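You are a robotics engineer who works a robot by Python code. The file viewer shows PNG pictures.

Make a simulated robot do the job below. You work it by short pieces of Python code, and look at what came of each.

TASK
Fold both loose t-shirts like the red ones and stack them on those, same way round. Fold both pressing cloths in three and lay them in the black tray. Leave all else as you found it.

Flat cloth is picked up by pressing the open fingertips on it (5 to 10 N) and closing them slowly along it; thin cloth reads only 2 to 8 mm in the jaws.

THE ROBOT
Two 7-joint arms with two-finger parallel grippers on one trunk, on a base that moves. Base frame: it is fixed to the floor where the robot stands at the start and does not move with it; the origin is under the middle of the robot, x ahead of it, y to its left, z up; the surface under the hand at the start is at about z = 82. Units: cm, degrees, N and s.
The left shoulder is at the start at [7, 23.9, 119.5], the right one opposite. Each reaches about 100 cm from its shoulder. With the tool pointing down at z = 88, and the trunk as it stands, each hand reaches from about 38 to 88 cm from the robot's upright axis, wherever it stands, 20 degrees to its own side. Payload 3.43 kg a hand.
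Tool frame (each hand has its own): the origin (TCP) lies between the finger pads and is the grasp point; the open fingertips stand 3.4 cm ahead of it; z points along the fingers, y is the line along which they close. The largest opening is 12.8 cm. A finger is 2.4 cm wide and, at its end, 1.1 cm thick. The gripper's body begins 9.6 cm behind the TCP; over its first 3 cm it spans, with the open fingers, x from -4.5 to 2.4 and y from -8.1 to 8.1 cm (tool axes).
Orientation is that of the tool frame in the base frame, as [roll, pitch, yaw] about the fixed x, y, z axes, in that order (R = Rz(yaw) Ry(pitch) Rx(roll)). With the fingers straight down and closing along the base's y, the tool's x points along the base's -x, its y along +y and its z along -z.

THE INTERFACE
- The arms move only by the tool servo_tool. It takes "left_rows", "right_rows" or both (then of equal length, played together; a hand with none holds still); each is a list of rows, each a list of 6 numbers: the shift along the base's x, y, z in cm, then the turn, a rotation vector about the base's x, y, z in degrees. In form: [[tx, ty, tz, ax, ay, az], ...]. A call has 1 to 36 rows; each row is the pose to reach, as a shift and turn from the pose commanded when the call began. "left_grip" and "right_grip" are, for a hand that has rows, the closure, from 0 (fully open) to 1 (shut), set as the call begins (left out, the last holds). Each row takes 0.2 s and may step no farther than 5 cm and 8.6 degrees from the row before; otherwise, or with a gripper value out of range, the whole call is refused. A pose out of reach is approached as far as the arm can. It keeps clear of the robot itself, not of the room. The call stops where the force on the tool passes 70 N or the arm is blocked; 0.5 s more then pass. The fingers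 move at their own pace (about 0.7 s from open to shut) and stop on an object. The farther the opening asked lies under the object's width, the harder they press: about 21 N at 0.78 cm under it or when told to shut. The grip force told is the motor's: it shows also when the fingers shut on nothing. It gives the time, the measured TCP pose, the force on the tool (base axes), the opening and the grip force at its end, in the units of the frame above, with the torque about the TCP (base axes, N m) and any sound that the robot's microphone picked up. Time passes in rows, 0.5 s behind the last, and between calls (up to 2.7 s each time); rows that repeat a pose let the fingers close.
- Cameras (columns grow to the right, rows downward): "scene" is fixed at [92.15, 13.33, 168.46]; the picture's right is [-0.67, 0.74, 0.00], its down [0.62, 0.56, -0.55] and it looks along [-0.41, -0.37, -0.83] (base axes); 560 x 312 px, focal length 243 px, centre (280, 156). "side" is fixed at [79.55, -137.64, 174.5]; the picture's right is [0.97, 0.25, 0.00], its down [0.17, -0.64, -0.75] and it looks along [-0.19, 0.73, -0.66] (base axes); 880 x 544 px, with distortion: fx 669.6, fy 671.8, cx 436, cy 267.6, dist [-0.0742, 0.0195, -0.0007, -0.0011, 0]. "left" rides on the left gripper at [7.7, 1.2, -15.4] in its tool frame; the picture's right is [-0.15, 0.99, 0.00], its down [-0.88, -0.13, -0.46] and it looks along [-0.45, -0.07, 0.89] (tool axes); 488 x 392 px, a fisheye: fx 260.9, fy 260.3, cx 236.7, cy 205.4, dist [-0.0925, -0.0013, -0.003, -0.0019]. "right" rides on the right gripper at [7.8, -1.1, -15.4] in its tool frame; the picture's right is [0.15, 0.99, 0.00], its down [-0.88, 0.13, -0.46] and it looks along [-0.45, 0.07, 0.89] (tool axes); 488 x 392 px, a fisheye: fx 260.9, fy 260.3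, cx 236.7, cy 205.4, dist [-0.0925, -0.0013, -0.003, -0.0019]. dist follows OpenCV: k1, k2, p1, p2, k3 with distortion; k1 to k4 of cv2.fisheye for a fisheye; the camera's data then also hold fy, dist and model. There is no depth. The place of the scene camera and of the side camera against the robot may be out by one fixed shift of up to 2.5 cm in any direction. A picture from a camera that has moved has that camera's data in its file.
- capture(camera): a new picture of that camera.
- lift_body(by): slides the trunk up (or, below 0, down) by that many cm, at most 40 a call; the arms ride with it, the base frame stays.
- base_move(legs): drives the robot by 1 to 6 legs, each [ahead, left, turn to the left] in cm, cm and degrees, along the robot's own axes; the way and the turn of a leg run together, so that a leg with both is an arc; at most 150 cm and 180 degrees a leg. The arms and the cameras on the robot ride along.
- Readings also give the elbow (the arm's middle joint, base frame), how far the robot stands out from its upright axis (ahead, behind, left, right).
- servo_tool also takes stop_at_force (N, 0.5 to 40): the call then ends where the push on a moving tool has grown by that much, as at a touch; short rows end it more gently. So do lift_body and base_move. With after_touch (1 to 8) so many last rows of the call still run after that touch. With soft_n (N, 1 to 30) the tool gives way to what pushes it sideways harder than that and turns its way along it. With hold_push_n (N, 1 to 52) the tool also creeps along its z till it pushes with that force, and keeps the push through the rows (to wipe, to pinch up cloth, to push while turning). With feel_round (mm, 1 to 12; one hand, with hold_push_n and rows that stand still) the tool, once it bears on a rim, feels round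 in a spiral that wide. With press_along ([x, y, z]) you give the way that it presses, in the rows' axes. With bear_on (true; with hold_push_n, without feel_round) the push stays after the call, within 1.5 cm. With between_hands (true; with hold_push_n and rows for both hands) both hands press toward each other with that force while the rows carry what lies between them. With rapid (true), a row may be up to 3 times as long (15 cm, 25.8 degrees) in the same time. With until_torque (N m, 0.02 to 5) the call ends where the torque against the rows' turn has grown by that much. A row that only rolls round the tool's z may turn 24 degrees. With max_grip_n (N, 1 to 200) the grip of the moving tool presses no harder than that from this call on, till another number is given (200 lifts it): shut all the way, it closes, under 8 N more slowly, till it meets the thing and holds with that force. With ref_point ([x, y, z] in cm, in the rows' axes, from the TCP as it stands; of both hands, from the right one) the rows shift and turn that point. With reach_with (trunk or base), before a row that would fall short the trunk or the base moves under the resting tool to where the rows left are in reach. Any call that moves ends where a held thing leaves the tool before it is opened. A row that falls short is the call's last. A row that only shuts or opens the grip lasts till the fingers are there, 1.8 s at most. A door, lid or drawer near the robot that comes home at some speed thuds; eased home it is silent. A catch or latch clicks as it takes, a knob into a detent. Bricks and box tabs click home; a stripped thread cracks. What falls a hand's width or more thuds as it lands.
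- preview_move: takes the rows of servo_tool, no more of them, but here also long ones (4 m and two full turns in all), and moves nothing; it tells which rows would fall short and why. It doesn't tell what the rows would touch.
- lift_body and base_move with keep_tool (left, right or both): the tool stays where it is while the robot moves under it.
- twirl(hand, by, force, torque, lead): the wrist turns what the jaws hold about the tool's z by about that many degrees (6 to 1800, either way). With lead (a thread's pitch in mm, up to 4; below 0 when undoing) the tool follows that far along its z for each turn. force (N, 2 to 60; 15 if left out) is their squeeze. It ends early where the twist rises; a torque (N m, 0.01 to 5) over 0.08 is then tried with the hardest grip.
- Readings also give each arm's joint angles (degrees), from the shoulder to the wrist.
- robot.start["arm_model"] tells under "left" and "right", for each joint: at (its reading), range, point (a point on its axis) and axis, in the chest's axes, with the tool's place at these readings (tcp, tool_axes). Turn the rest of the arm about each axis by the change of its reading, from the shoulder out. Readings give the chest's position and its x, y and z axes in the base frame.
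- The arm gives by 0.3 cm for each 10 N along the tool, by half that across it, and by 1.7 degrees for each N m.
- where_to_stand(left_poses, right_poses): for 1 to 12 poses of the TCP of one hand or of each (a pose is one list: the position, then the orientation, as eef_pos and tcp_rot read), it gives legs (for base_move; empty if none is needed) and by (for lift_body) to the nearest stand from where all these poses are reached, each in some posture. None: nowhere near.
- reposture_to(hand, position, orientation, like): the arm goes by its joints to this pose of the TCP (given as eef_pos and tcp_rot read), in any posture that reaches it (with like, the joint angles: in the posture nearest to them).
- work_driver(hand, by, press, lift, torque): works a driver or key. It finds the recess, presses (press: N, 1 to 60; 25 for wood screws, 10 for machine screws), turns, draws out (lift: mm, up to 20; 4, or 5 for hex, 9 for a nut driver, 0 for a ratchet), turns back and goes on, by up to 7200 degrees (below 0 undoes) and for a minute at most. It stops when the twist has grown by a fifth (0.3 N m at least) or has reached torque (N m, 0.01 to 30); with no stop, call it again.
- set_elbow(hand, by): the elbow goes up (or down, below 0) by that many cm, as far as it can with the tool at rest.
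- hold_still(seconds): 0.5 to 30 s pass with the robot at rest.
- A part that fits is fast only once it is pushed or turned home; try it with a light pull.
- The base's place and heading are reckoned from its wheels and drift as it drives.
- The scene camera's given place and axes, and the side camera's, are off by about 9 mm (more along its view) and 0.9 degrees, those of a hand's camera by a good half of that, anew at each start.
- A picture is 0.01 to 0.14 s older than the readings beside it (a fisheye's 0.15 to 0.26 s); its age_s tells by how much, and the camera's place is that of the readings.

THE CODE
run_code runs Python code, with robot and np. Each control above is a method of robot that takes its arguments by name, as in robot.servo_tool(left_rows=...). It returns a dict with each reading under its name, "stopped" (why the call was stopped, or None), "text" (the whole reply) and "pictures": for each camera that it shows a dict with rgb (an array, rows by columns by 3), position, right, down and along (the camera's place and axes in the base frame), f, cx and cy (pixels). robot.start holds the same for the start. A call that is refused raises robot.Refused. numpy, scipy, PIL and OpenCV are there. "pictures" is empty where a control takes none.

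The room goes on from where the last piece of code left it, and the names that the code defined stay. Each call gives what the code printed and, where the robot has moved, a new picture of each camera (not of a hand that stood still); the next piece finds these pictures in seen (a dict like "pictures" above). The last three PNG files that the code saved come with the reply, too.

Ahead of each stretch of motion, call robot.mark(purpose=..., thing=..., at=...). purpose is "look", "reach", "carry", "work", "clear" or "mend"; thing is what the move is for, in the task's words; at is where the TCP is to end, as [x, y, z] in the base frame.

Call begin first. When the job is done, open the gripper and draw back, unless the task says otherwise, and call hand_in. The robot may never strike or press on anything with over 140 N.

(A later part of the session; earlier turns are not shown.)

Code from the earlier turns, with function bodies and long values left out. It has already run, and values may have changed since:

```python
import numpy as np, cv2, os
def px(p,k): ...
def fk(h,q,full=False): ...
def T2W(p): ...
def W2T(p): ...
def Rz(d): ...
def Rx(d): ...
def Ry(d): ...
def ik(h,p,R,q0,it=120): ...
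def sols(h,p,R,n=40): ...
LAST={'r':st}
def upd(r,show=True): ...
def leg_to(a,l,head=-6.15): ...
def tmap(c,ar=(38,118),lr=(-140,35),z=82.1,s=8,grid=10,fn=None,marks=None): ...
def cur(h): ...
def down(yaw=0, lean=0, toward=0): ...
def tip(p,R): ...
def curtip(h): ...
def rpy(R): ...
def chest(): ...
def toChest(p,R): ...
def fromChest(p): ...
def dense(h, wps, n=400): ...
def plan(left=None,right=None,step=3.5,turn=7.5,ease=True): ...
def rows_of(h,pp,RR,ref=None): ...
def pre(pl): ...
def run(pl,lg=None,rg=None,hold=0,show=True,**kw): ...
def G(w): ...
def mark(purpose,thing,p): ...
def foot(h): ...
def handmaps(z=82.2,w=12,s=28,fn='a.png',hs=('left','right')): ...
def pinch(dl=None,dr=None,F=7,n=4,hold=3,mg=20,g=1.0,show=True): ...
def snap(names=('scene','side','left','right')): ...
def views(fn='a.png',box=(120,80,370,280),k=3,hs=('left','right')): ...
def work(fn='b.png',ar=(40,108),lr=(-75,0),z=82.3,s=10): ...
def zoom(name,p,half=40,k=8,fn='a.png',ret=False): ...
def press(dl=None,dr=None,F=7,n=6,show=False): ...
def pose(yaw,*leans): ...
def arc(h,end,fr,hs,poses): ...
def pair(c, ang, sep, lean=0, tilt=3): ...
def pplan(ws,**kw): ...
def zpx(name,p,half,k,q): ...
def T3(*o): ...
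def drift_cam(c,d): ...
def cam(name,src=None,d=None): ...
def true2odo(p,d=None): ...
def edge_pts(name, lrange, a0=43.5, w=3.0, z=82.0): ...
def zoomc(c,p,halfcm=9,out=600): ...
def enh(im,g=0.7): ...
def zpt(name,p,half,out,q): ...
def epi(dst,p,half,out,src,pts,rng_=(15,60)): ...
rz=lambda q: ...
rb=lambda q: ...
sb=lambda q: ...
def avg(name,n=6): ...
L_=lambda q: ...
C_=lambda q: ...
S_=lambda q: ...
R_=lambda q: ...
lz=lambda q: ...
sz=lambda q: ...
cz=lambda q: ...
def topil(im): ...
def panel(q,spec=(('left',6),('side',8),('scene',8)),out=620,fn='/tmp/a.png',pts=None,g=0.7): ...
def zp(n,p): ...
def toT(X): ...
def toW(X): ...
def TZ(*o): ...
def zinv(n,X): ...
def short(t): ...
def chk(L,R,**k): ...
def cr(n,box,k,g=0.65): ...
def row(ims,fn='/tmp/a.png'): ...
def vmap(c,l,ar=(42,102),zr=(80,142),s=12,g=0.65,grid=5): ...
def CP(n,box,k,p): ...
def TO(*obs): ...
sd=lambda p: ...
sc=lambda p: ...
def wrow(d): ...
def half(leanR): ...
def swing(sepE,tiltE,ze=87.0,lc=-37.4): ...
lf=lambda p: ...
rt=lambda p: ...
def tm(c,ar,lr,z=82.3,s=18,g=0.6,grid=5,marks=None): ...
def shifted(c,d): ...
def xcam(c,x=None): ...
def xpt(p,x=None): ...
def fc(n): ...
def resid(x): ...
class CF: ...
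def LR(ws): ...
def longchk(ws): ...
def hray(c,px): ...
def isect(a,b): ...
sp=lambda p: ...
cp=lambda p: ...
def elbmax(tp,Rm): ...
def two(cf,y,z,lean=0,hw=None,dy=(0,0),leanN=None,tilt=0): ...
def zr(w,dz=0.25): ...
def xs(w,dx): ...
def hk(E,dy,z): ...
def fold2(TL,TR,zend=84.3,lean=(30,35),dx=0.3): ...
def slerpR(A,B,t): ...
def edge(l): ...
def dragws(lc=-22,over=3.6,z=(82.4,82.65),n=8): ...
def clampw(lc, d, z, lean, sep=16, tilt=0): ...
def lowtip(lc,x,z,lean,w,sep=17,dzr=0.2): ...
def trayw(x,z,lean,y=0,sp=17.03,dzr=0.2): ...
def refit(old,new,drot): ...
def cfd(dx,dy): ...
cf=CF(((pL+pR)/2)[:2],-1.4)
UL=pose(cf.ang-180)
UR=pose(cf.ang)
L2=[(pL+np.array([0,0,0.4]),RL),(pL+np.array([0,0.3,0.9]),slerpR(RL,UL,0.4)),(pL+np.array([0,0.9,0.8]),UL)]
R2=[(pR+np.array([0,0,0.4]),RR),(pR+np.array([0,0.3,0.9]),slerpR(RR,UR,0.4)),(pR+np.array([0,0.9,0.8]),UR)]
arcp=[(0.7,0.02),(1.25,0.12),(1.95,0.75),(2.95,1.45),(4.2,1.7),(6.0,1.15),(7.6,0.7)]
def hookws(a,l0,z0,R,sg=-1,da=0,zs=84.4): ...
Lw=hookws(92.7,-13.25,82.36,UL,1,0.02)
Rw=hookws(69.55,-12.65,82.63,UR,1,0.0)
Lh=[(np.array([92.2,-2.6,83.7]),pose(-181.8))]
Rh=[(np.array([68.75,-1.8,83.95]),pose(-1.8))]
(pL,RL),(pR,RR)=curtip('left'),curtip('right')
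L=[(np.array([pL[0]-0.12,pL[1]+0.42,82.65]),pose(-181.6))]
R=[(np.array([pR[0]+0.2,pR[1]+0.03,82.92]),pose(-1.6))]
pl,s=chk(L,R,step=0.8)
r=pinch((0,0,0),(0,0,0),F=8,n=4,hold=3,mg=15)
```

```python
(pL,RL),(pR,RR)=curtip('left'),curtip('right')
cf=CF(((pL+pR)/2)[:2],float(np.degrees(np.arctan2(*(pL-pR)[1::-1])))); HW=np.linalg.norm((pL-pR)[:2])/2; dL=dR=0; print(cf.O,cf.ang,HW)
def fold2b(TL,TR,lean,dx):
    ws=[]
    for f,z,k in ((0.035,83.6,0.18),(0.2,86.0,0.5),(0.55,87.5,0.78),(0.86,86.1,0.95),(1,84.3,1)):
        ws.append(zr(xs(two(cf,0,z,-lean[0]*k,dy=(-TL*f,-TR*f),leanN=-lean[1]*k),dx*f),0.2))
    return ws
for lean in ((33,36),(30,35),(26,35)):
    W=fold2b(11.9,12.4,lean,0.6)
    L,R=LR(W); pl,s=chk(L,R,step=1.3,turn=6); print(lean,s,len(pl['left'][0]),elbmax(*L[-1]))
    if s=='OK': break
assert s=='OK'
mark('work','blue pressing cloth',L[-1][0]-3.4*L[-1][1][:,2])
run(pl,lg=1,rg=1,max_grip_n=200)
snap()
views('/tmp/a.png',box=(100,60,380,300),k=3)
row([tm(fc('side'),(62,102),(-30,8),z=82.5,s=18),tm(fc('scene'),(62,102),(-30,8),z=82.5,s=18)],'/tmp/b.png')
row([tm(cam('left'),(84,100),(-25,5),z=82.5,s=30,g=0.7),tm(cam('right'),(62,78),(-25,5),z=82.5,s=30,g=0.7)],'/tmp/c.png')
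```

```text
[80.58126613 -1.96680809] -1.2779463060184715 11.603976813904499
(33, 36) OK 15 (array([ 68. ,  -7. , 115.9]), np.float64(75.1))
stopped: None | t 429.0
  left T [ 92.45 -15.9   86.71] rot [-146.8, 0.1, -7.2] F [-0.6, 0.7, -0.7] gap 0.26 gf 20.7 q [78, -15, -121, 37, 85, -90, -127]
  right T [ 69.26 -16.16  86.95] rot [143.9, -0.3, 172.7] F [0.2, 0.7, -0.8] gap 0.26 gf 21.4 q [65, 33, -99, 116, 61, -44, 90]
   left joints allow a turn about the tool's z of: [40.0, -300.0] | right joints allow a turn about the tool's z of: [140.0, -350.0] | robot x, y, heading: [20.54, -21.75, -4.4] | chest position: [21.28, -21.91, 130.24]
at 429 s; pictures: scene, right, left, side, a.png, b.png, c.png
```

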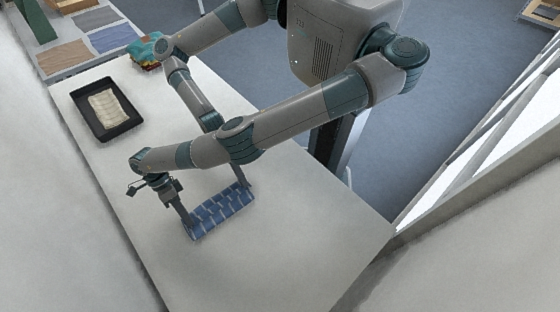

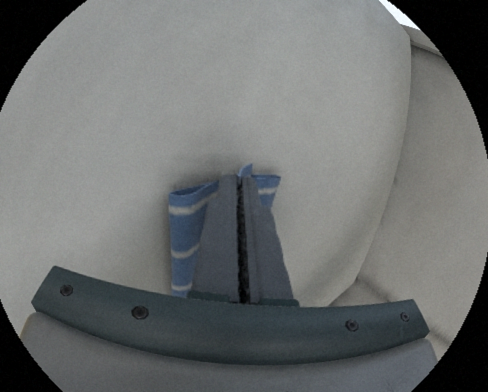

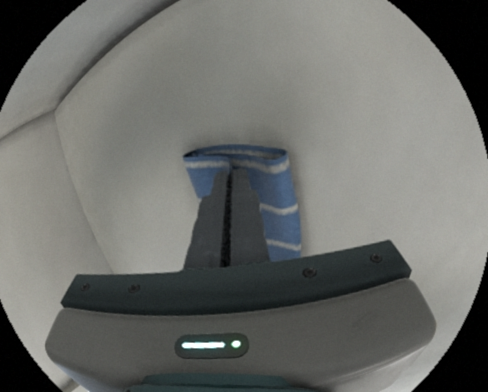

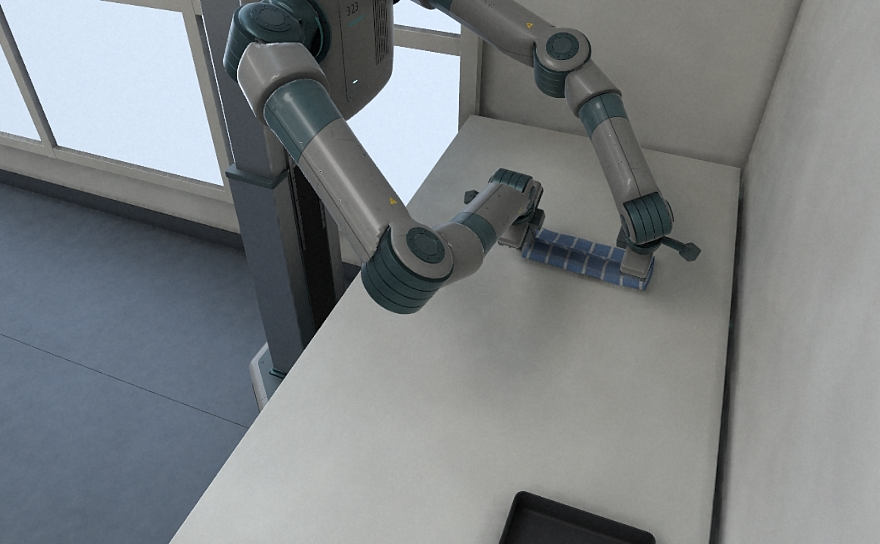

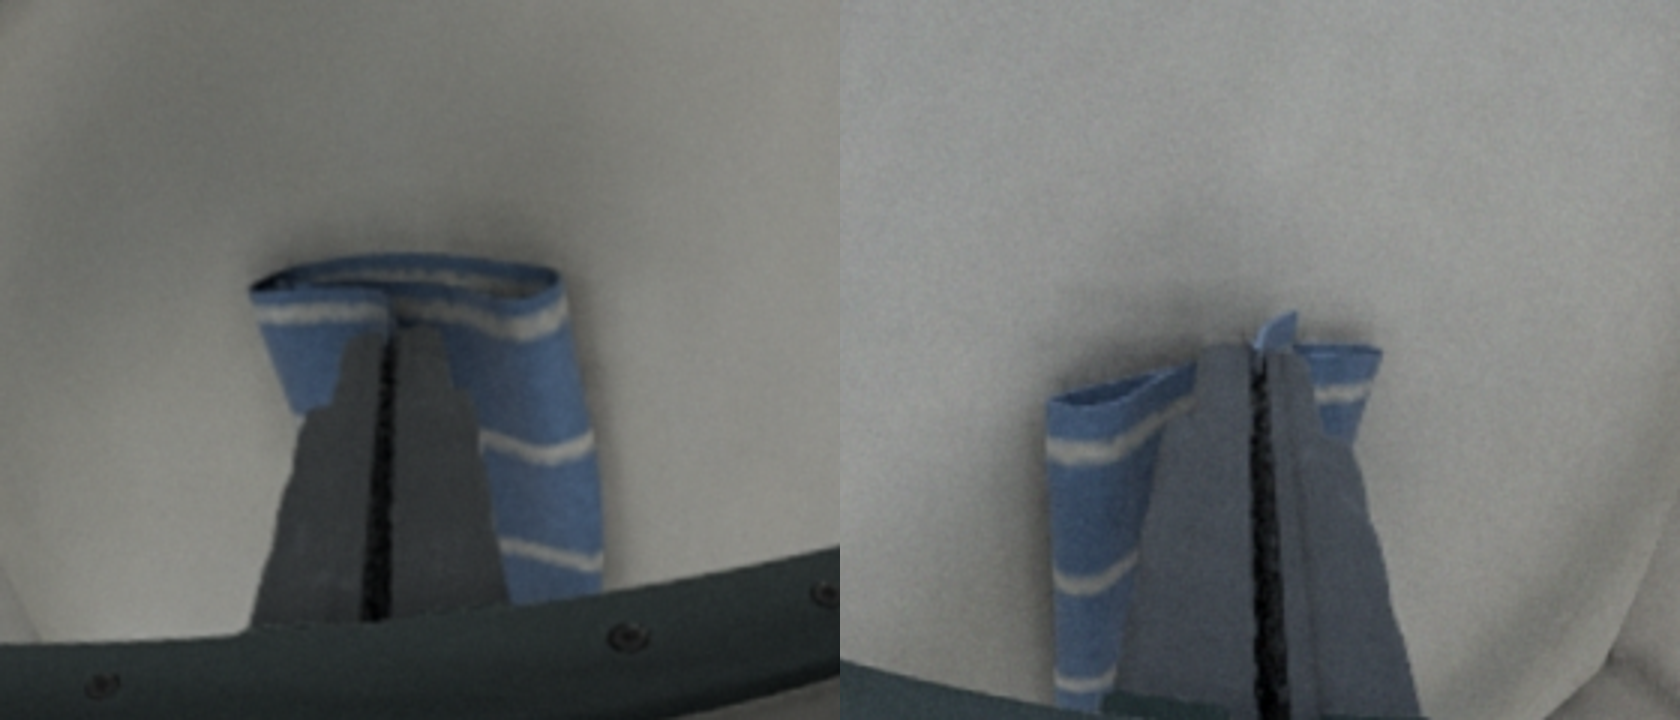

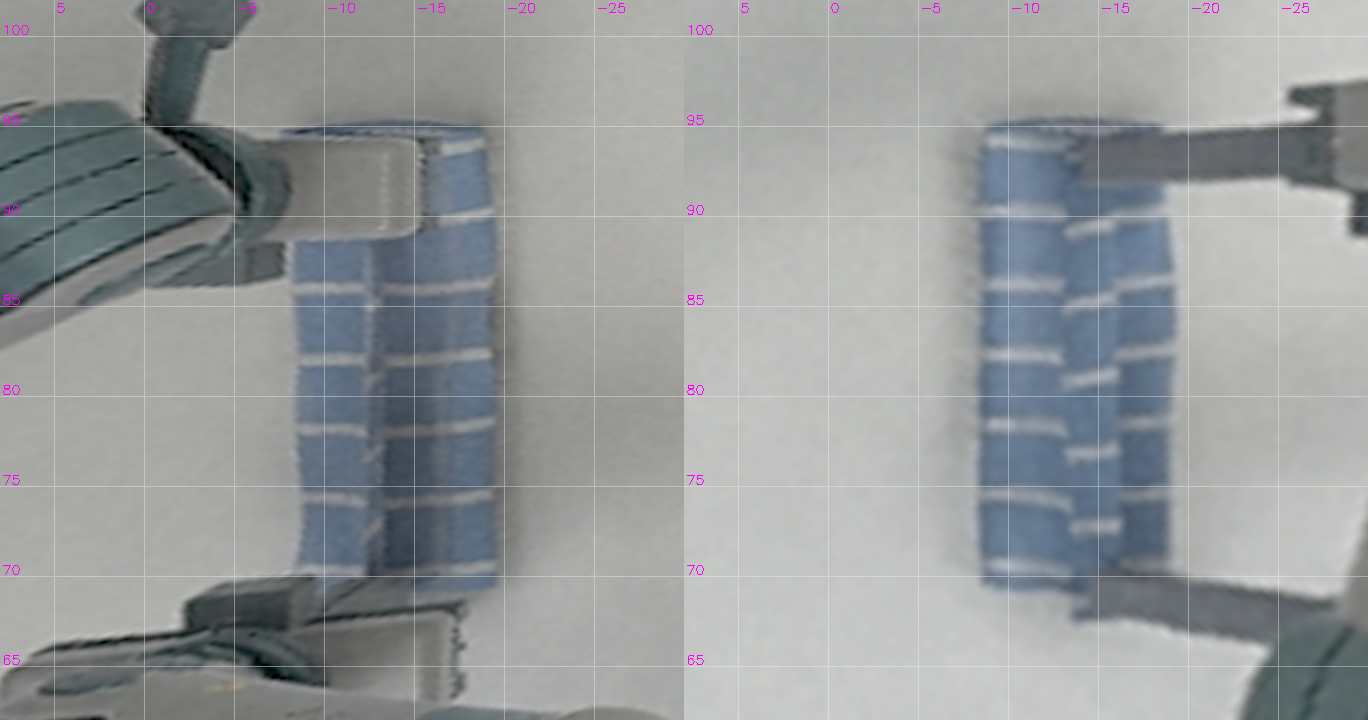

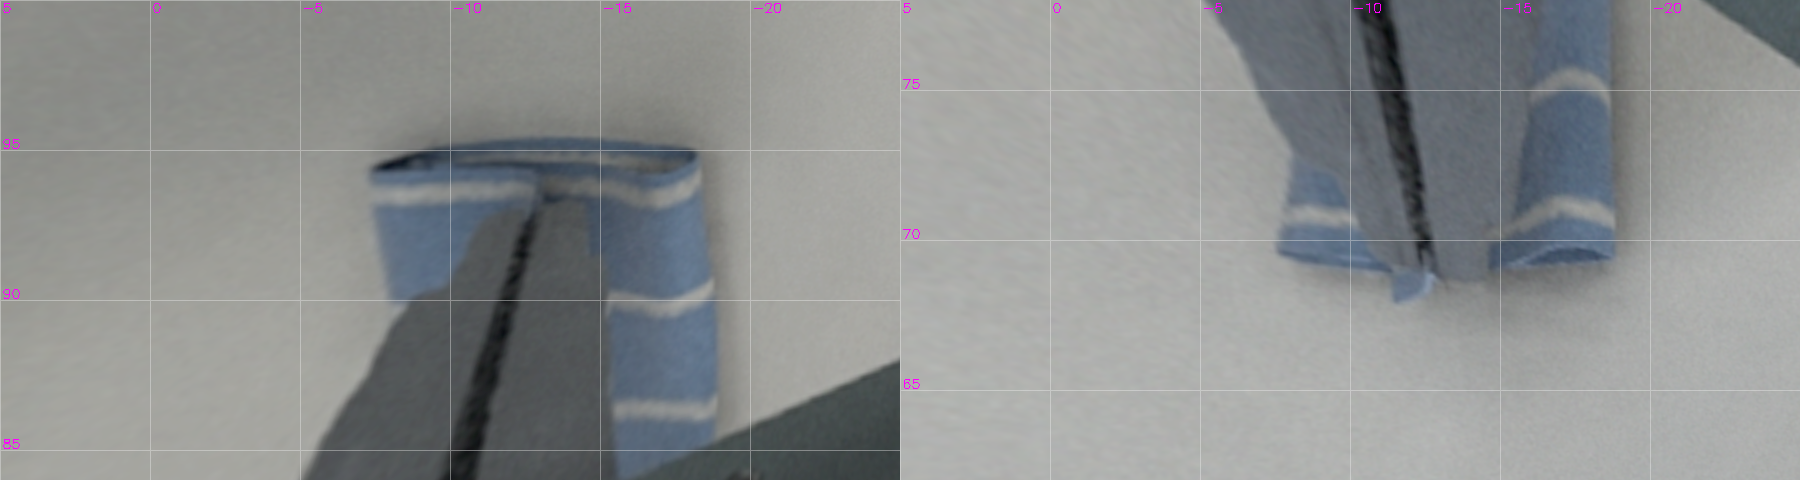

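```python
(pL,RL),(pR,RR)=curtip('left'),curtip('right')
UL=pose(-180.5); UR=pose(-0.5)
L2=[(pL+np.array([0,0,0.5]),RL),(pL+np.array([0,-0.2,1.1]),slerpR(RL,UL,0.4)),(pL+np.array([0,-0.8,1.1]),UL)]
R2=[(pR+np.array([0,0,0.5]),RR),(pR+np.array([0,-0.2,1.1]),slerpR(RR,UR,0.4)),(pR+np.array([0,-0.8,1.1]),UR)]
pl,s=chk(L2,R2,step=0.5,turn=6.5); print(s,len(pl['left'][0])); assert s=='OK'
mark('clear','blue pressing cloth',L2[-1][0]+np.array([0,0,3.4]))
run(pl,lg=G(3.6),rg=G(3.6))
snap()
views('/tmp/a.png',box=(100,60,380,300),k=3)
row([tm(fc('side'),(62,102),(-30,8),z=82.7,s=18),tm(fc('scene'),(62,102),(-30,8),z=82.7,s=18)],'/tmp/b.png')
handmaps(z=83.0,w=10,s=34,fn='/tmp/c.png')
```

```text
OK 8
stopped: None | t 432.1
  left T [ 92.43 -14.92  88.39] rot [-180.0, 0.0, -6.6] F [0.4, 0.3, -0.3] gap 3.55 gf 0.1 q [82, 9, -107, 65, 90, -70, -124]
  right T [ 69.26 -14.97  88.64] rot [-179.9, 0.0, 173.5] F [-0.5, 0.6, -0.1] gap 3.55 gf 0.2 q [78, 12, -105, 108, 73, -78, 102]
   left joints allow a turn about the tool's z of: [40.0, -300.0] | right joints allow a turn about the tool's z of: [90.0, -280.0] | robot x, y, heading: [20.54, -21.75, -4.4] | chest position: [21.33, -21.78, 130.36]
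at 432 s; pictures: scene, right, left, side, a.png, b.png, c.png
```

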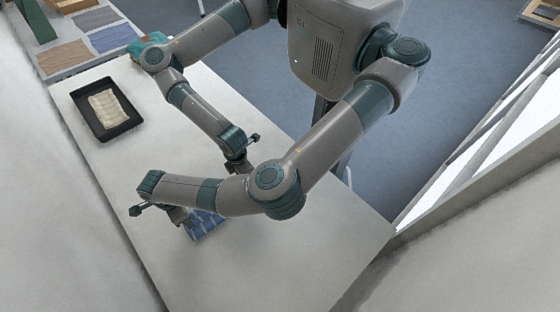

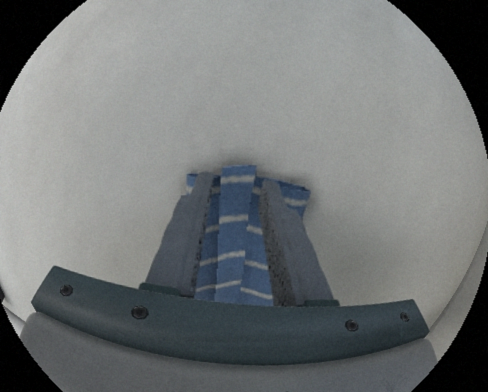

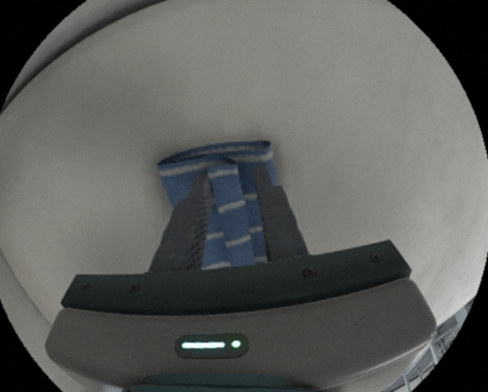

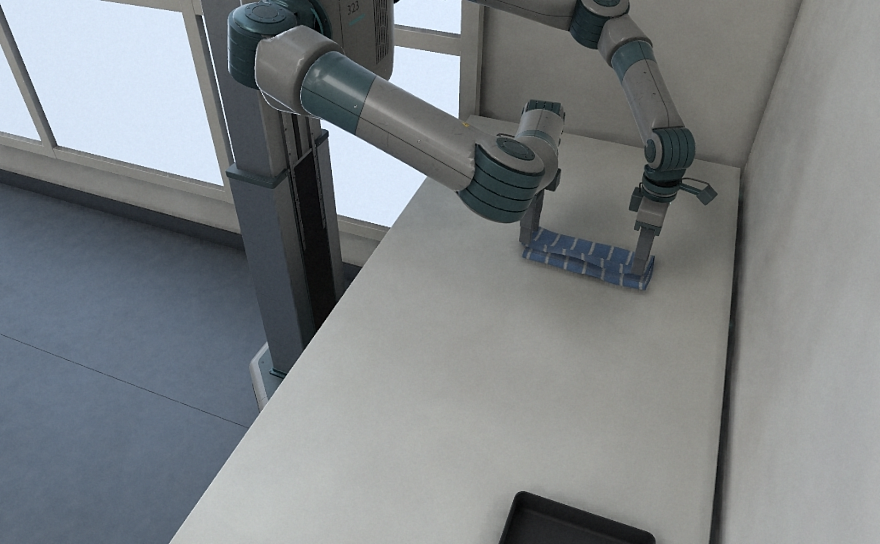

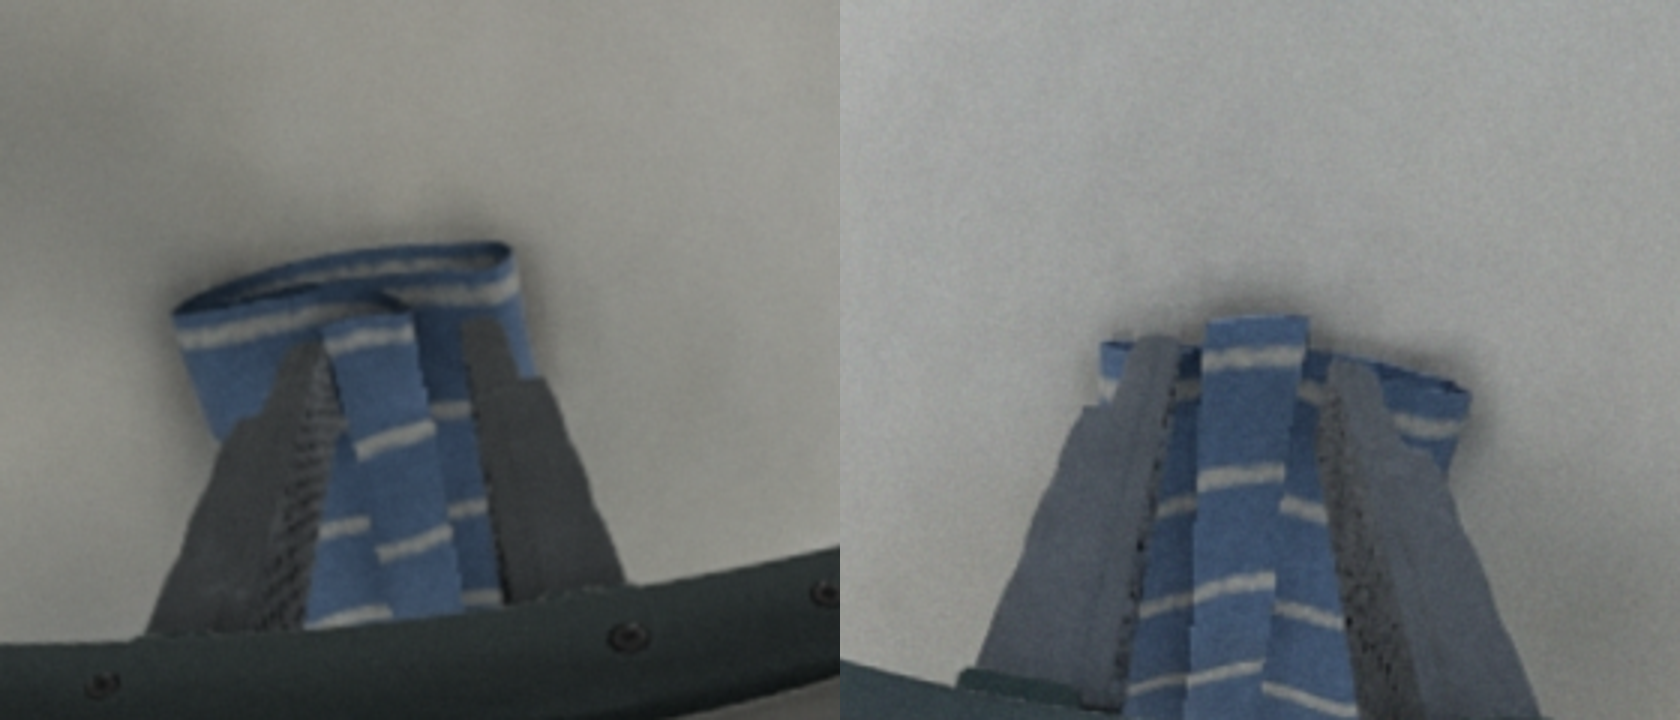

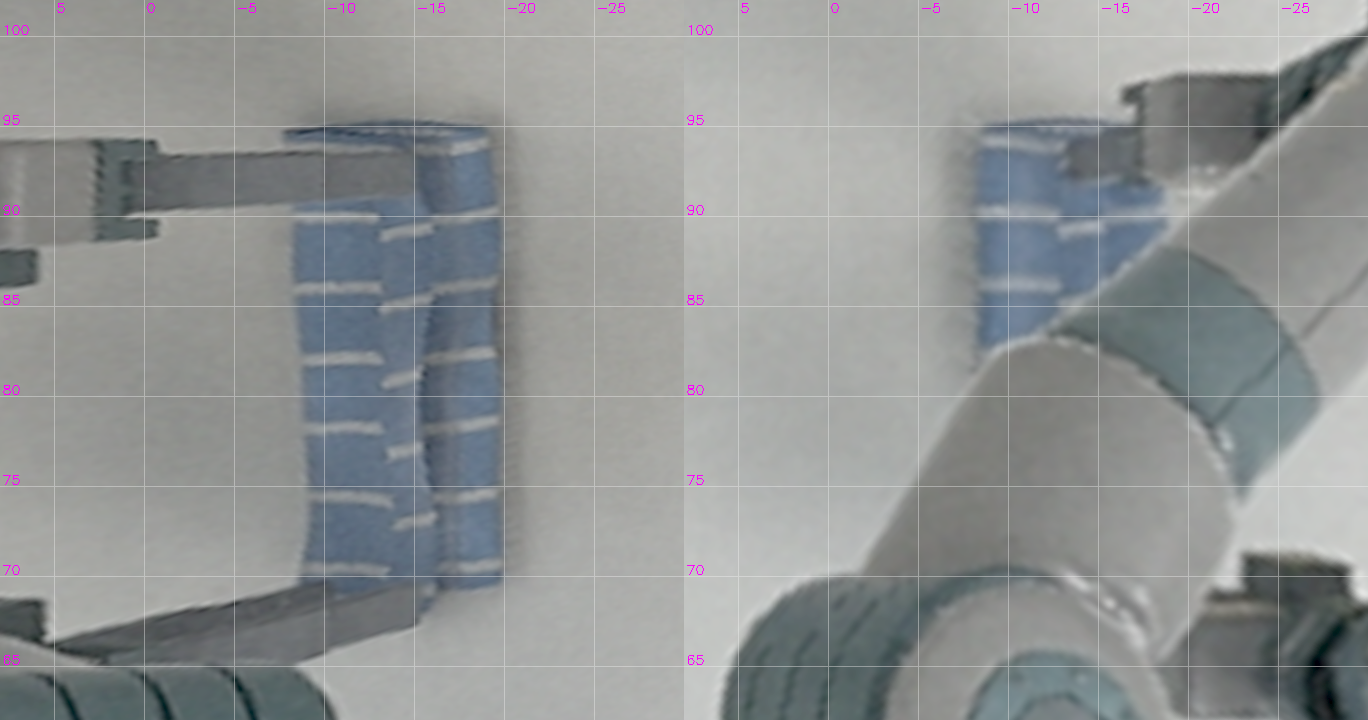

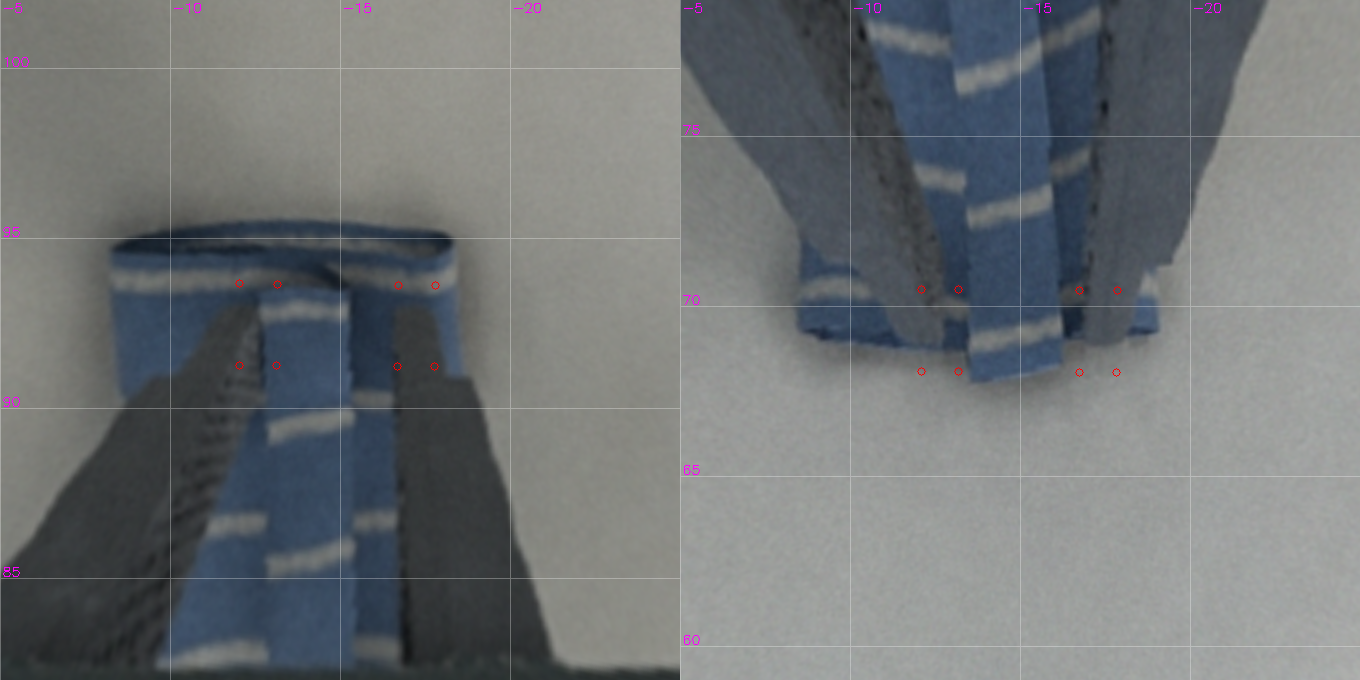

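```python
arcp=[(0.7,0.02),(1.25,0.12),(1.95,0.75),(2.95,1.45),(4.2,1.7),(5.9,1.3)]
Lw=hookws(92.4,-15.75,82.53,UL,-1,0,84.7); Rw=hookws(69.4,-16.6,82.8,UR,-1,0,84.9)
Lw+=[(Lw[-1][0]+np.array([0,0,1.7]),UL)]; Rw+=[(Rw[-1][0]+np.array([0,0,1.7]),UR)]
pl,s=chk(Lw,Rw,step=0.8); print(s,len(pl['left'][0])); assert s=='OK'
mark('work','blue pressing cloth',Lw[-1][0]+np.array([0,0,3.4]))
r=run(pl,lg=G(7.8),rg=G(7.8),show=False); print(r['stopped'])
Lh=[(np.array([92.2,-14.7,85.6]),UL)]; Rh=[(np.array([71.4,-14.9,85.8]),UR)]
pl,s=chk(Lh,Rh,step=2.5); print(s); assert s=='OK'
mark('reach','blue pressing cloth',Lh[-1][0]+np.array([0,0,3.4]))
run(pl,lg=G(2.9),rg=G(2.9))
snap()
views('/tmp/a.png',box=(100,60,380,300),k=3)
row([tm(fc('side'),(62,102),(-30,8),z=82.7,s=18),tm(fc('scene'),(62,102),(-30,8),z=82.7,s=18)],'/tmp/b.png')
handmaps(z=83.0,w=10,s=34,fn='/tmp/c.png')
```

```text
OK 17
None
OK
stopped: None | t 438.2
  left T [ 92.22 -14.59  88.97] rot [-179.9, 0.1, -6.6] F [0.2, 0.2, 0.2] gap 2.9 gf 0.0 q [83, 10, -107, 66, 90, -70, -124]
  right T [ 71.41 -14.85  89.24] rot [-179.9, -0.2, 173.5] F [-1.3, 0.4, 0.7] gap 2.86 gf 0.1 q [79, 12, -104, 105, 74, -78, 98]
   left joints allow a turn about the tool's z of: [40.0, -310.0] | right joints allow a turn about the tool's z of: [90.0, -270.0] | robot x, y, heading: [20.54, -21.75, -4.4] | chest position: [21.32, -21.79, 130.39]
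at 438 s; pictures: scene, right, left, side, a.png, b.png, c.png
```

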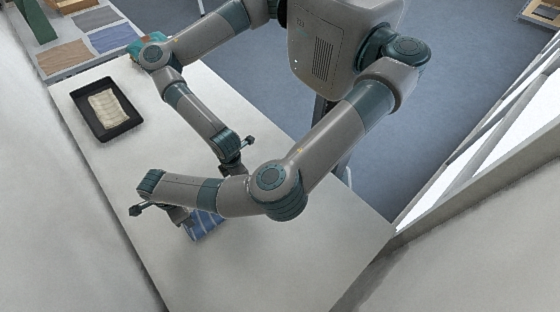

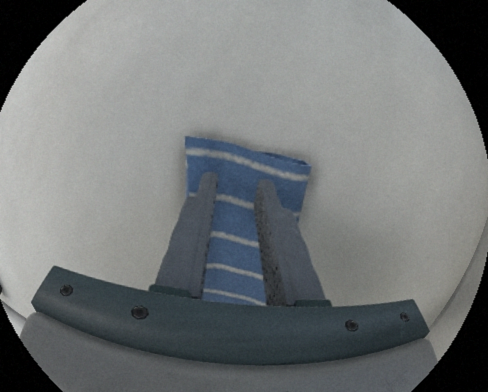

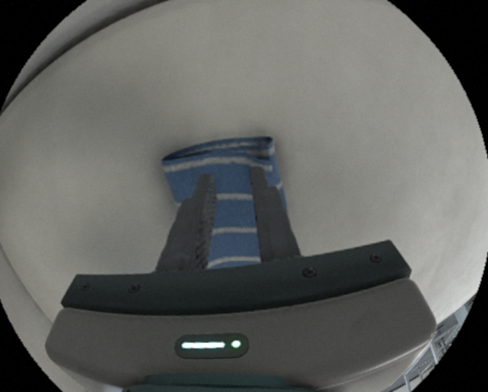

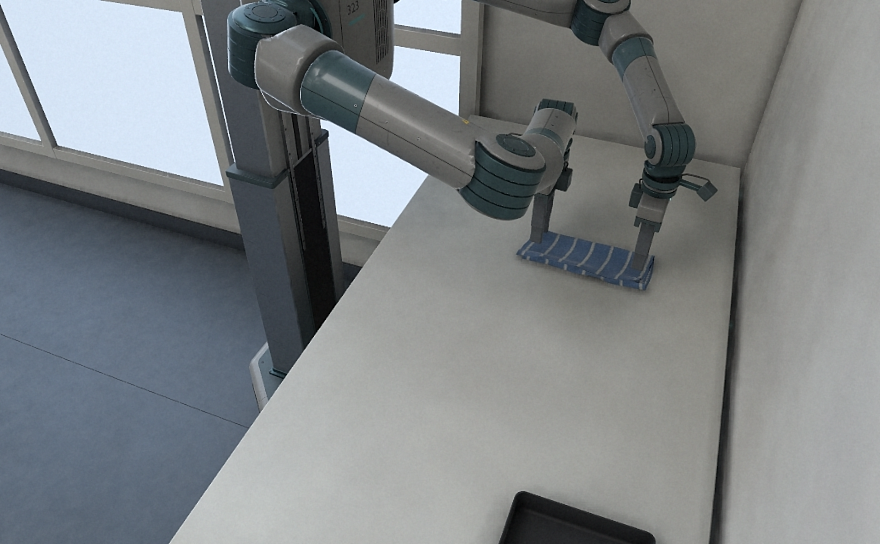

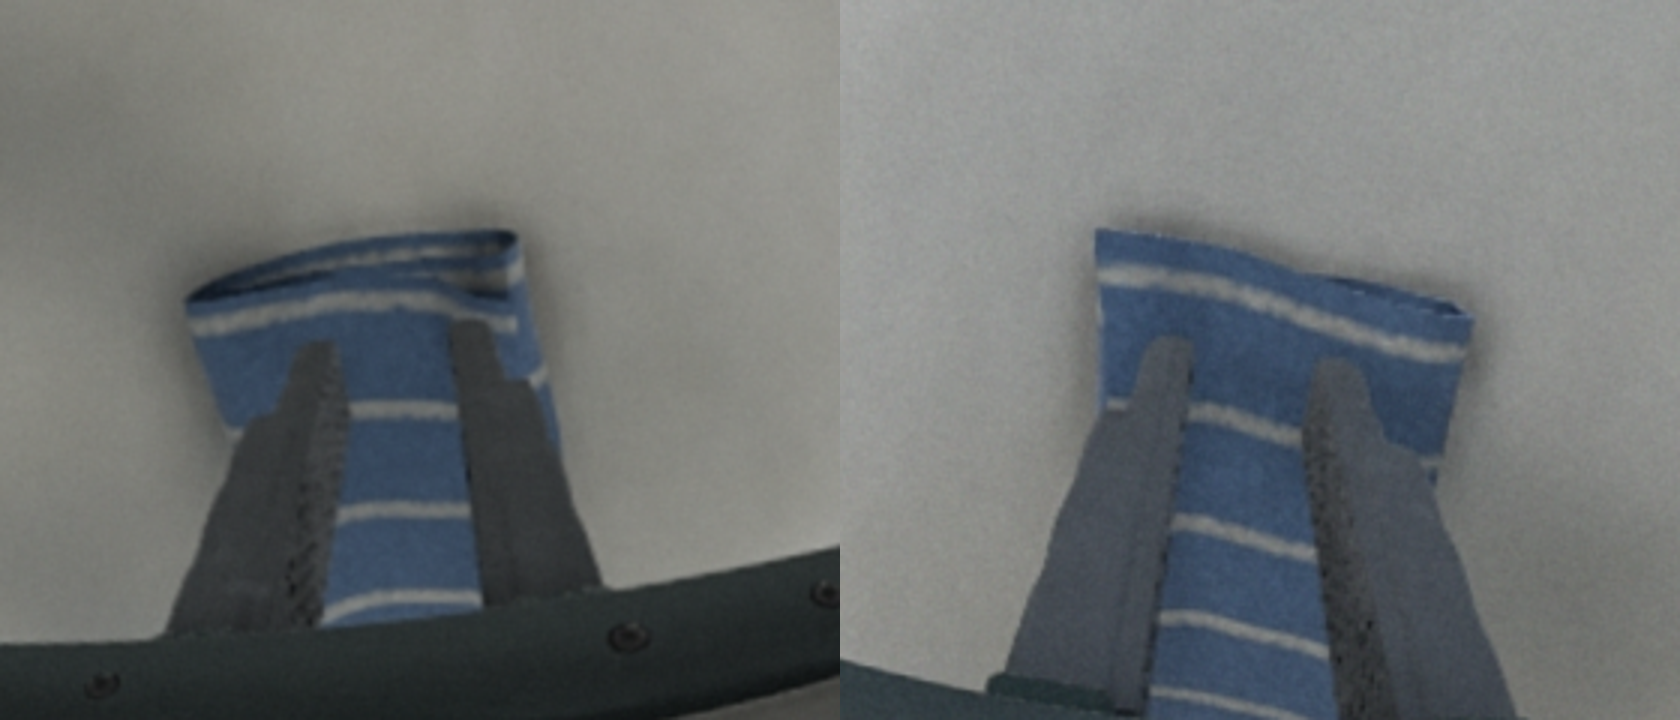

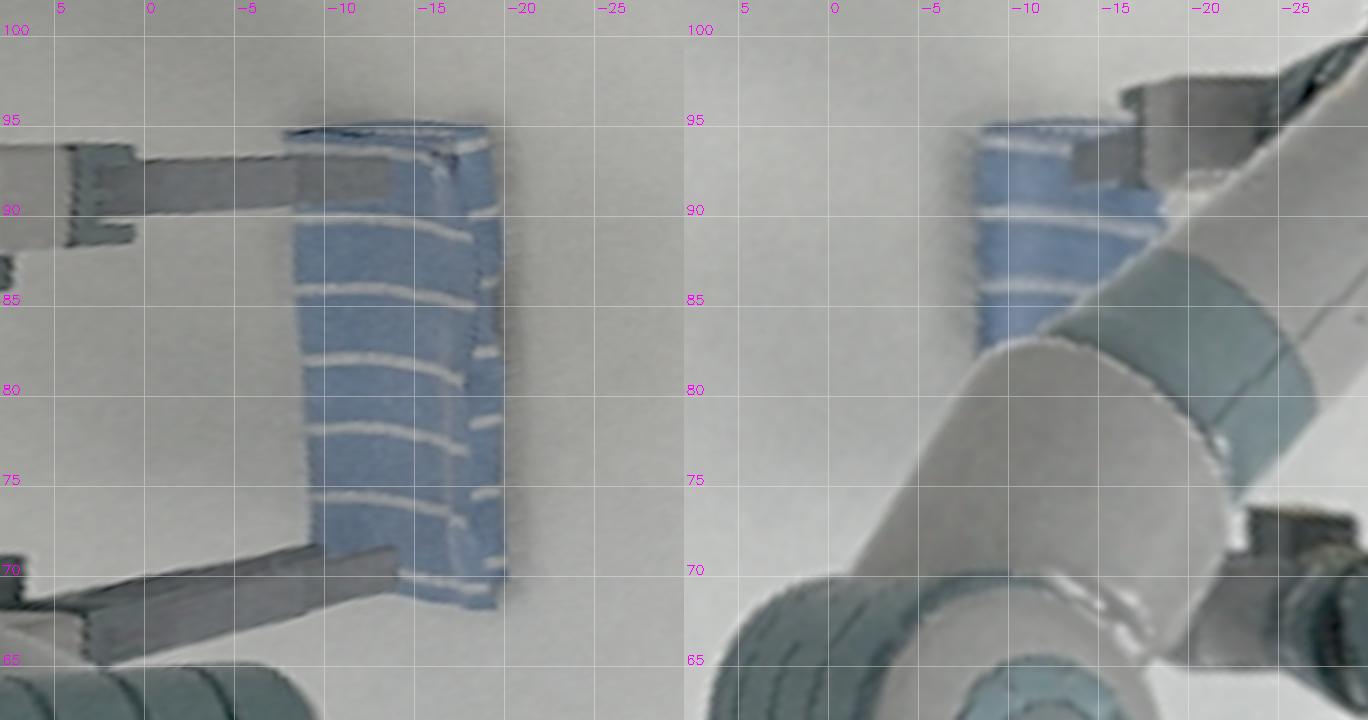

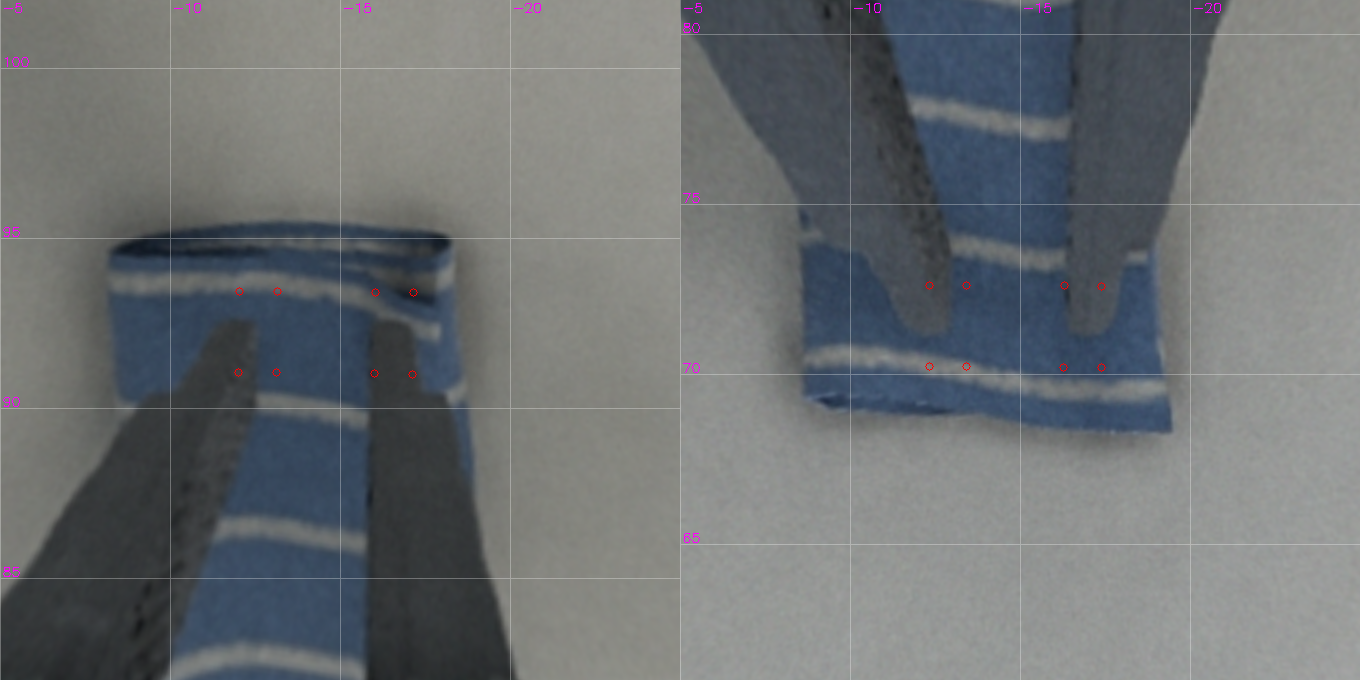

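```python
EA=3.4
pL=np.array([92.1,-14.6]); pR=np.array([71.5,-14.95]); c0=(pL+pR)/2
a0=np.degrees(np.arctan2(*(pL-pR)[::-1])); dth=90+EA-a0; print(a0,dth)
c1=np.array([74.5,-20.5]); D=[]
for t in np.linspace(0,1,7):
    th=dth*t; c=c0+(c1-c0)*t; M=Rz(th)[:2,:2]
    D.append(((np.r_[c+M@(pL-c0),82.75],pose(a0-180+th)),(np.r_[c+M@(pR-c0),83.0],pose(a0+th))))
L,R=LR(D)
pl,s=chk(L,R,step=2.0,turn=6); print(s,len(pl['left'][0]),[elbmax(*w)[0][1] for w in L]); assert s=='OK'
pl,s=chk(L[:1],R[:1],step=1.2)
mark('reach','blue pressing cloth',L[0][0]+np.array([0,0,3.4]))
r=run(pl,show=False); print(r['stopped'])
pl=plan(left=L[1:],right=R[1:],step=2.0,turn=6.5)
kw={}
for h in ('left','right'):
    rw=rows_of(h,*pl[h]); rw=[[0.]*6]*3+[[x[0],x[1],0.,x[3],x[4],x[5]] for x in rw]; kw[h+'_rows']=rw
mark('carry','blue pressing cloth',L[-1][0]+np.array([0,0,3.0]))
r=upd(robot.servo_tool(hold_push_n=6,**kw),True)
print(toT(LAST['r']['left_elbow']),LAST['r']['stands out'])
snap()
handmaps(z=82.5,w=10,s=34,fn='/tmp/a.png')
tm(cam('right'),(34,84),(-60,-10),z=82.0,s=18,g=0.8).save('/tmp/b.png')
```

```text
0.9733783275209005 92.4266216724791
OK 18 [np.float64(10.0), np.float64(12.8), np.float64(15.6), np.float64(18.2), np.float64(20.4), np.float64(21.7), np.float64(22.2)]
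None
stopped: None | t 444.1
  left T [ 73.95 -10.21  85.73] rot [179.8, 0.2, 87.4] F [1.8, 0.1, 5.4] gap 2.88 gf 0.0 q [76, 26, -105, 107, 70, -74, -2]
  right T [ 75.04 -30.75  85.98] rot [-179.9, 0.4, -92.6] F [-0.1, 1.9, 5.4] gap 2.83 gf 0.2 q [86, 29, -118, 109, 75, -62, -7]
   left joints allow a turn about the tool's z of: [170.0, -200.0] | right joints allow a turn about the tool's z of: [190.0, -170.0] | robot x, y, heading: [20.54, -21.75, -4.4] | chest position: [21.16, -21.76, 130.33]
[ 67.28047151  21.53179402 119.6       ] [58.0, 30.0, 47.0, 50.0]
at 444 s; pictures: scene, right, left, side, a.png, b.png
```

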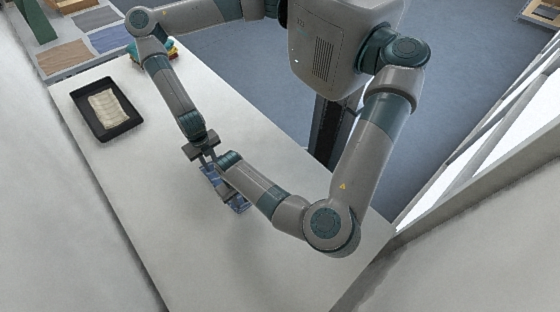

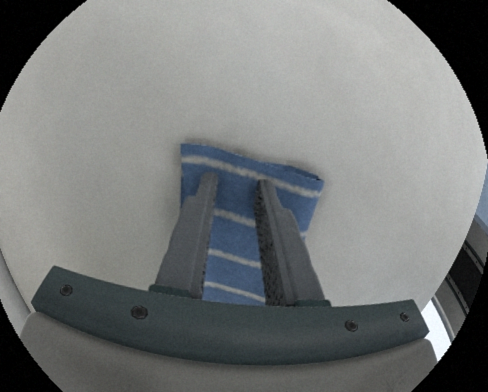

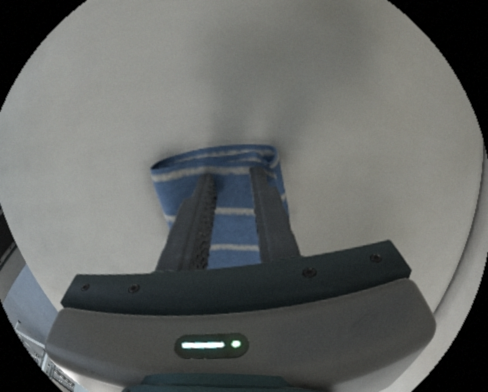

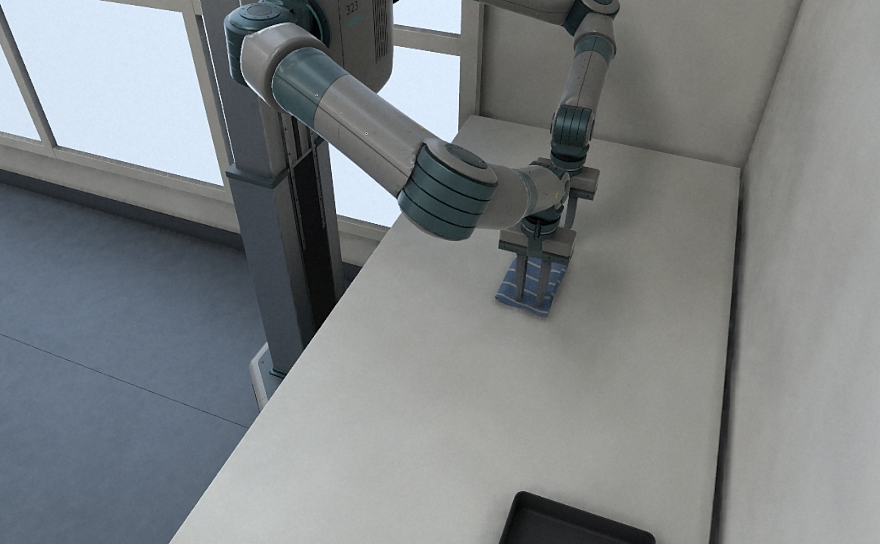

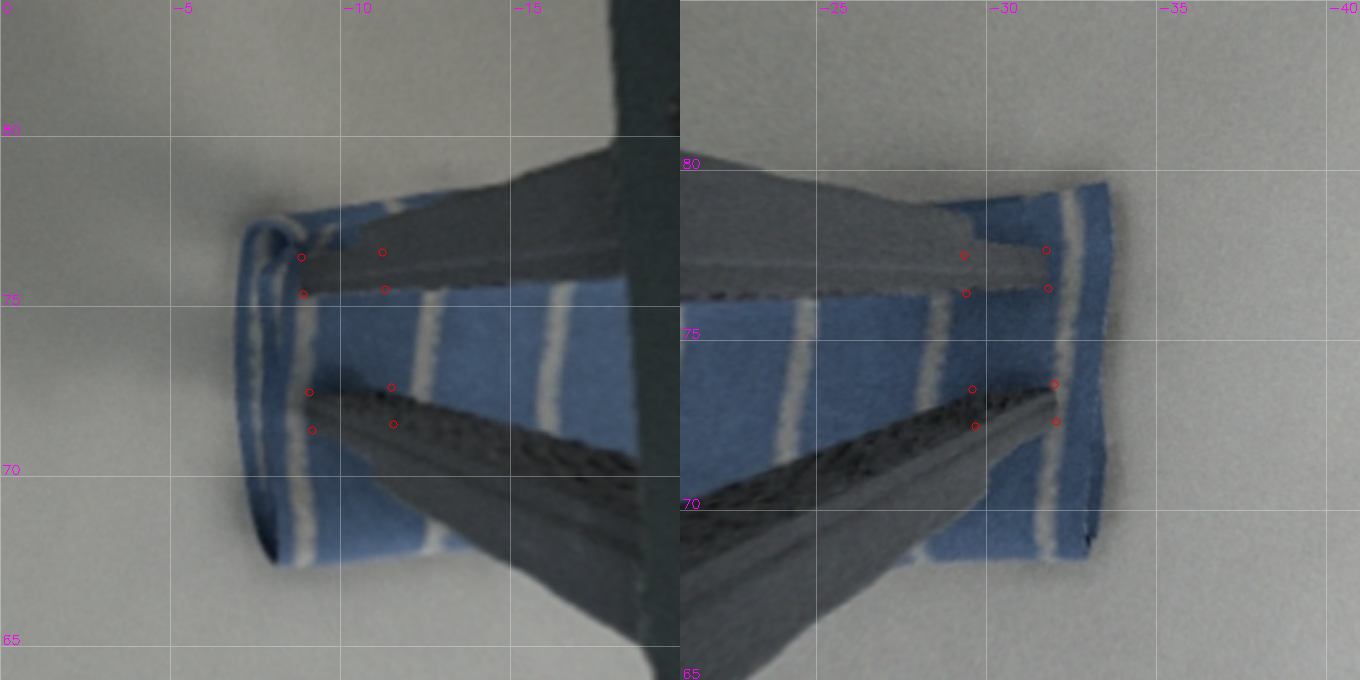

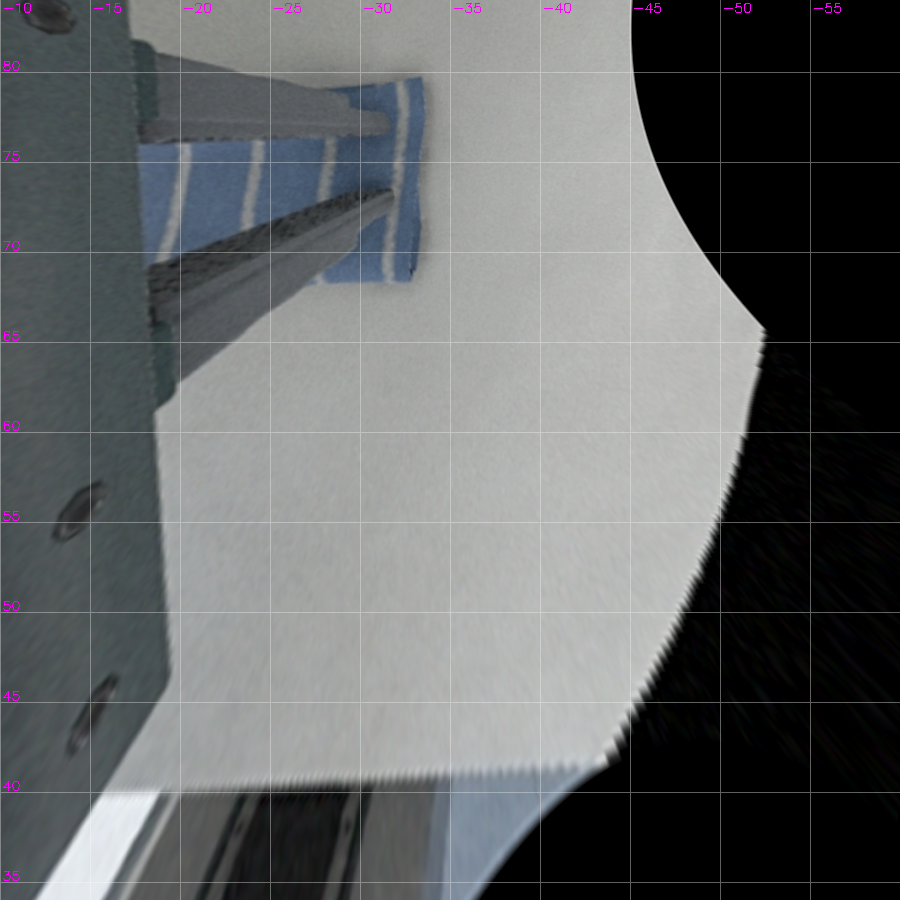

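```python
x,y,h=LAST['r']['robot x, y, heading']; b=toT([x,y,0]); print(b)
leg=leg_to(b[0]-27.5,b[1]-9,h); print(leg)
mark('carry','blue pressing cloth',(46.5,-19.2,85.7))
r=upd(robot.base_move(legs=[leg],stop_at_force=25))
snap()
handmaps(z=82.3,w=10,s=34,fn='/tmp/a.png')
row([tm(cam('left'),(34,56),(-26,-4),z=82.0,s=30,g=0.8),tm(cam('right'),(34,56),(-56,-34),z=82.0,s=30,g=0.8)],'/tmp/b.png')
```

```text
[ 22.75190452 -19.42433888   0.        ]
[-27.762020366898003, -8.155993204260296, 0.0]
stopped: None | t 450.2
  left T [ 46.61 -19.1   85.73] rot [179.9, 0.2, 87.6] F [1.9, 0.7, 6.1] gap 2.88 gf 0.0 q [76, 26, -105, 107, 70, -74, -2]
  right T [ 47.89 -39.63  85.99] rot [-179.8, 0.4, -92.4] F [2.5, 0.8, 4.8] gap 2.85 gf 0.1 q [86, 29, -118, 109, 75, -62, -7]
   robot x, y, heading: [-7.28, -27.66, -4.0] | chest position: [-6.94, -27.9, 130.32]
at 450 s; pictures: scene, right, left, side, a.png, b.png
```

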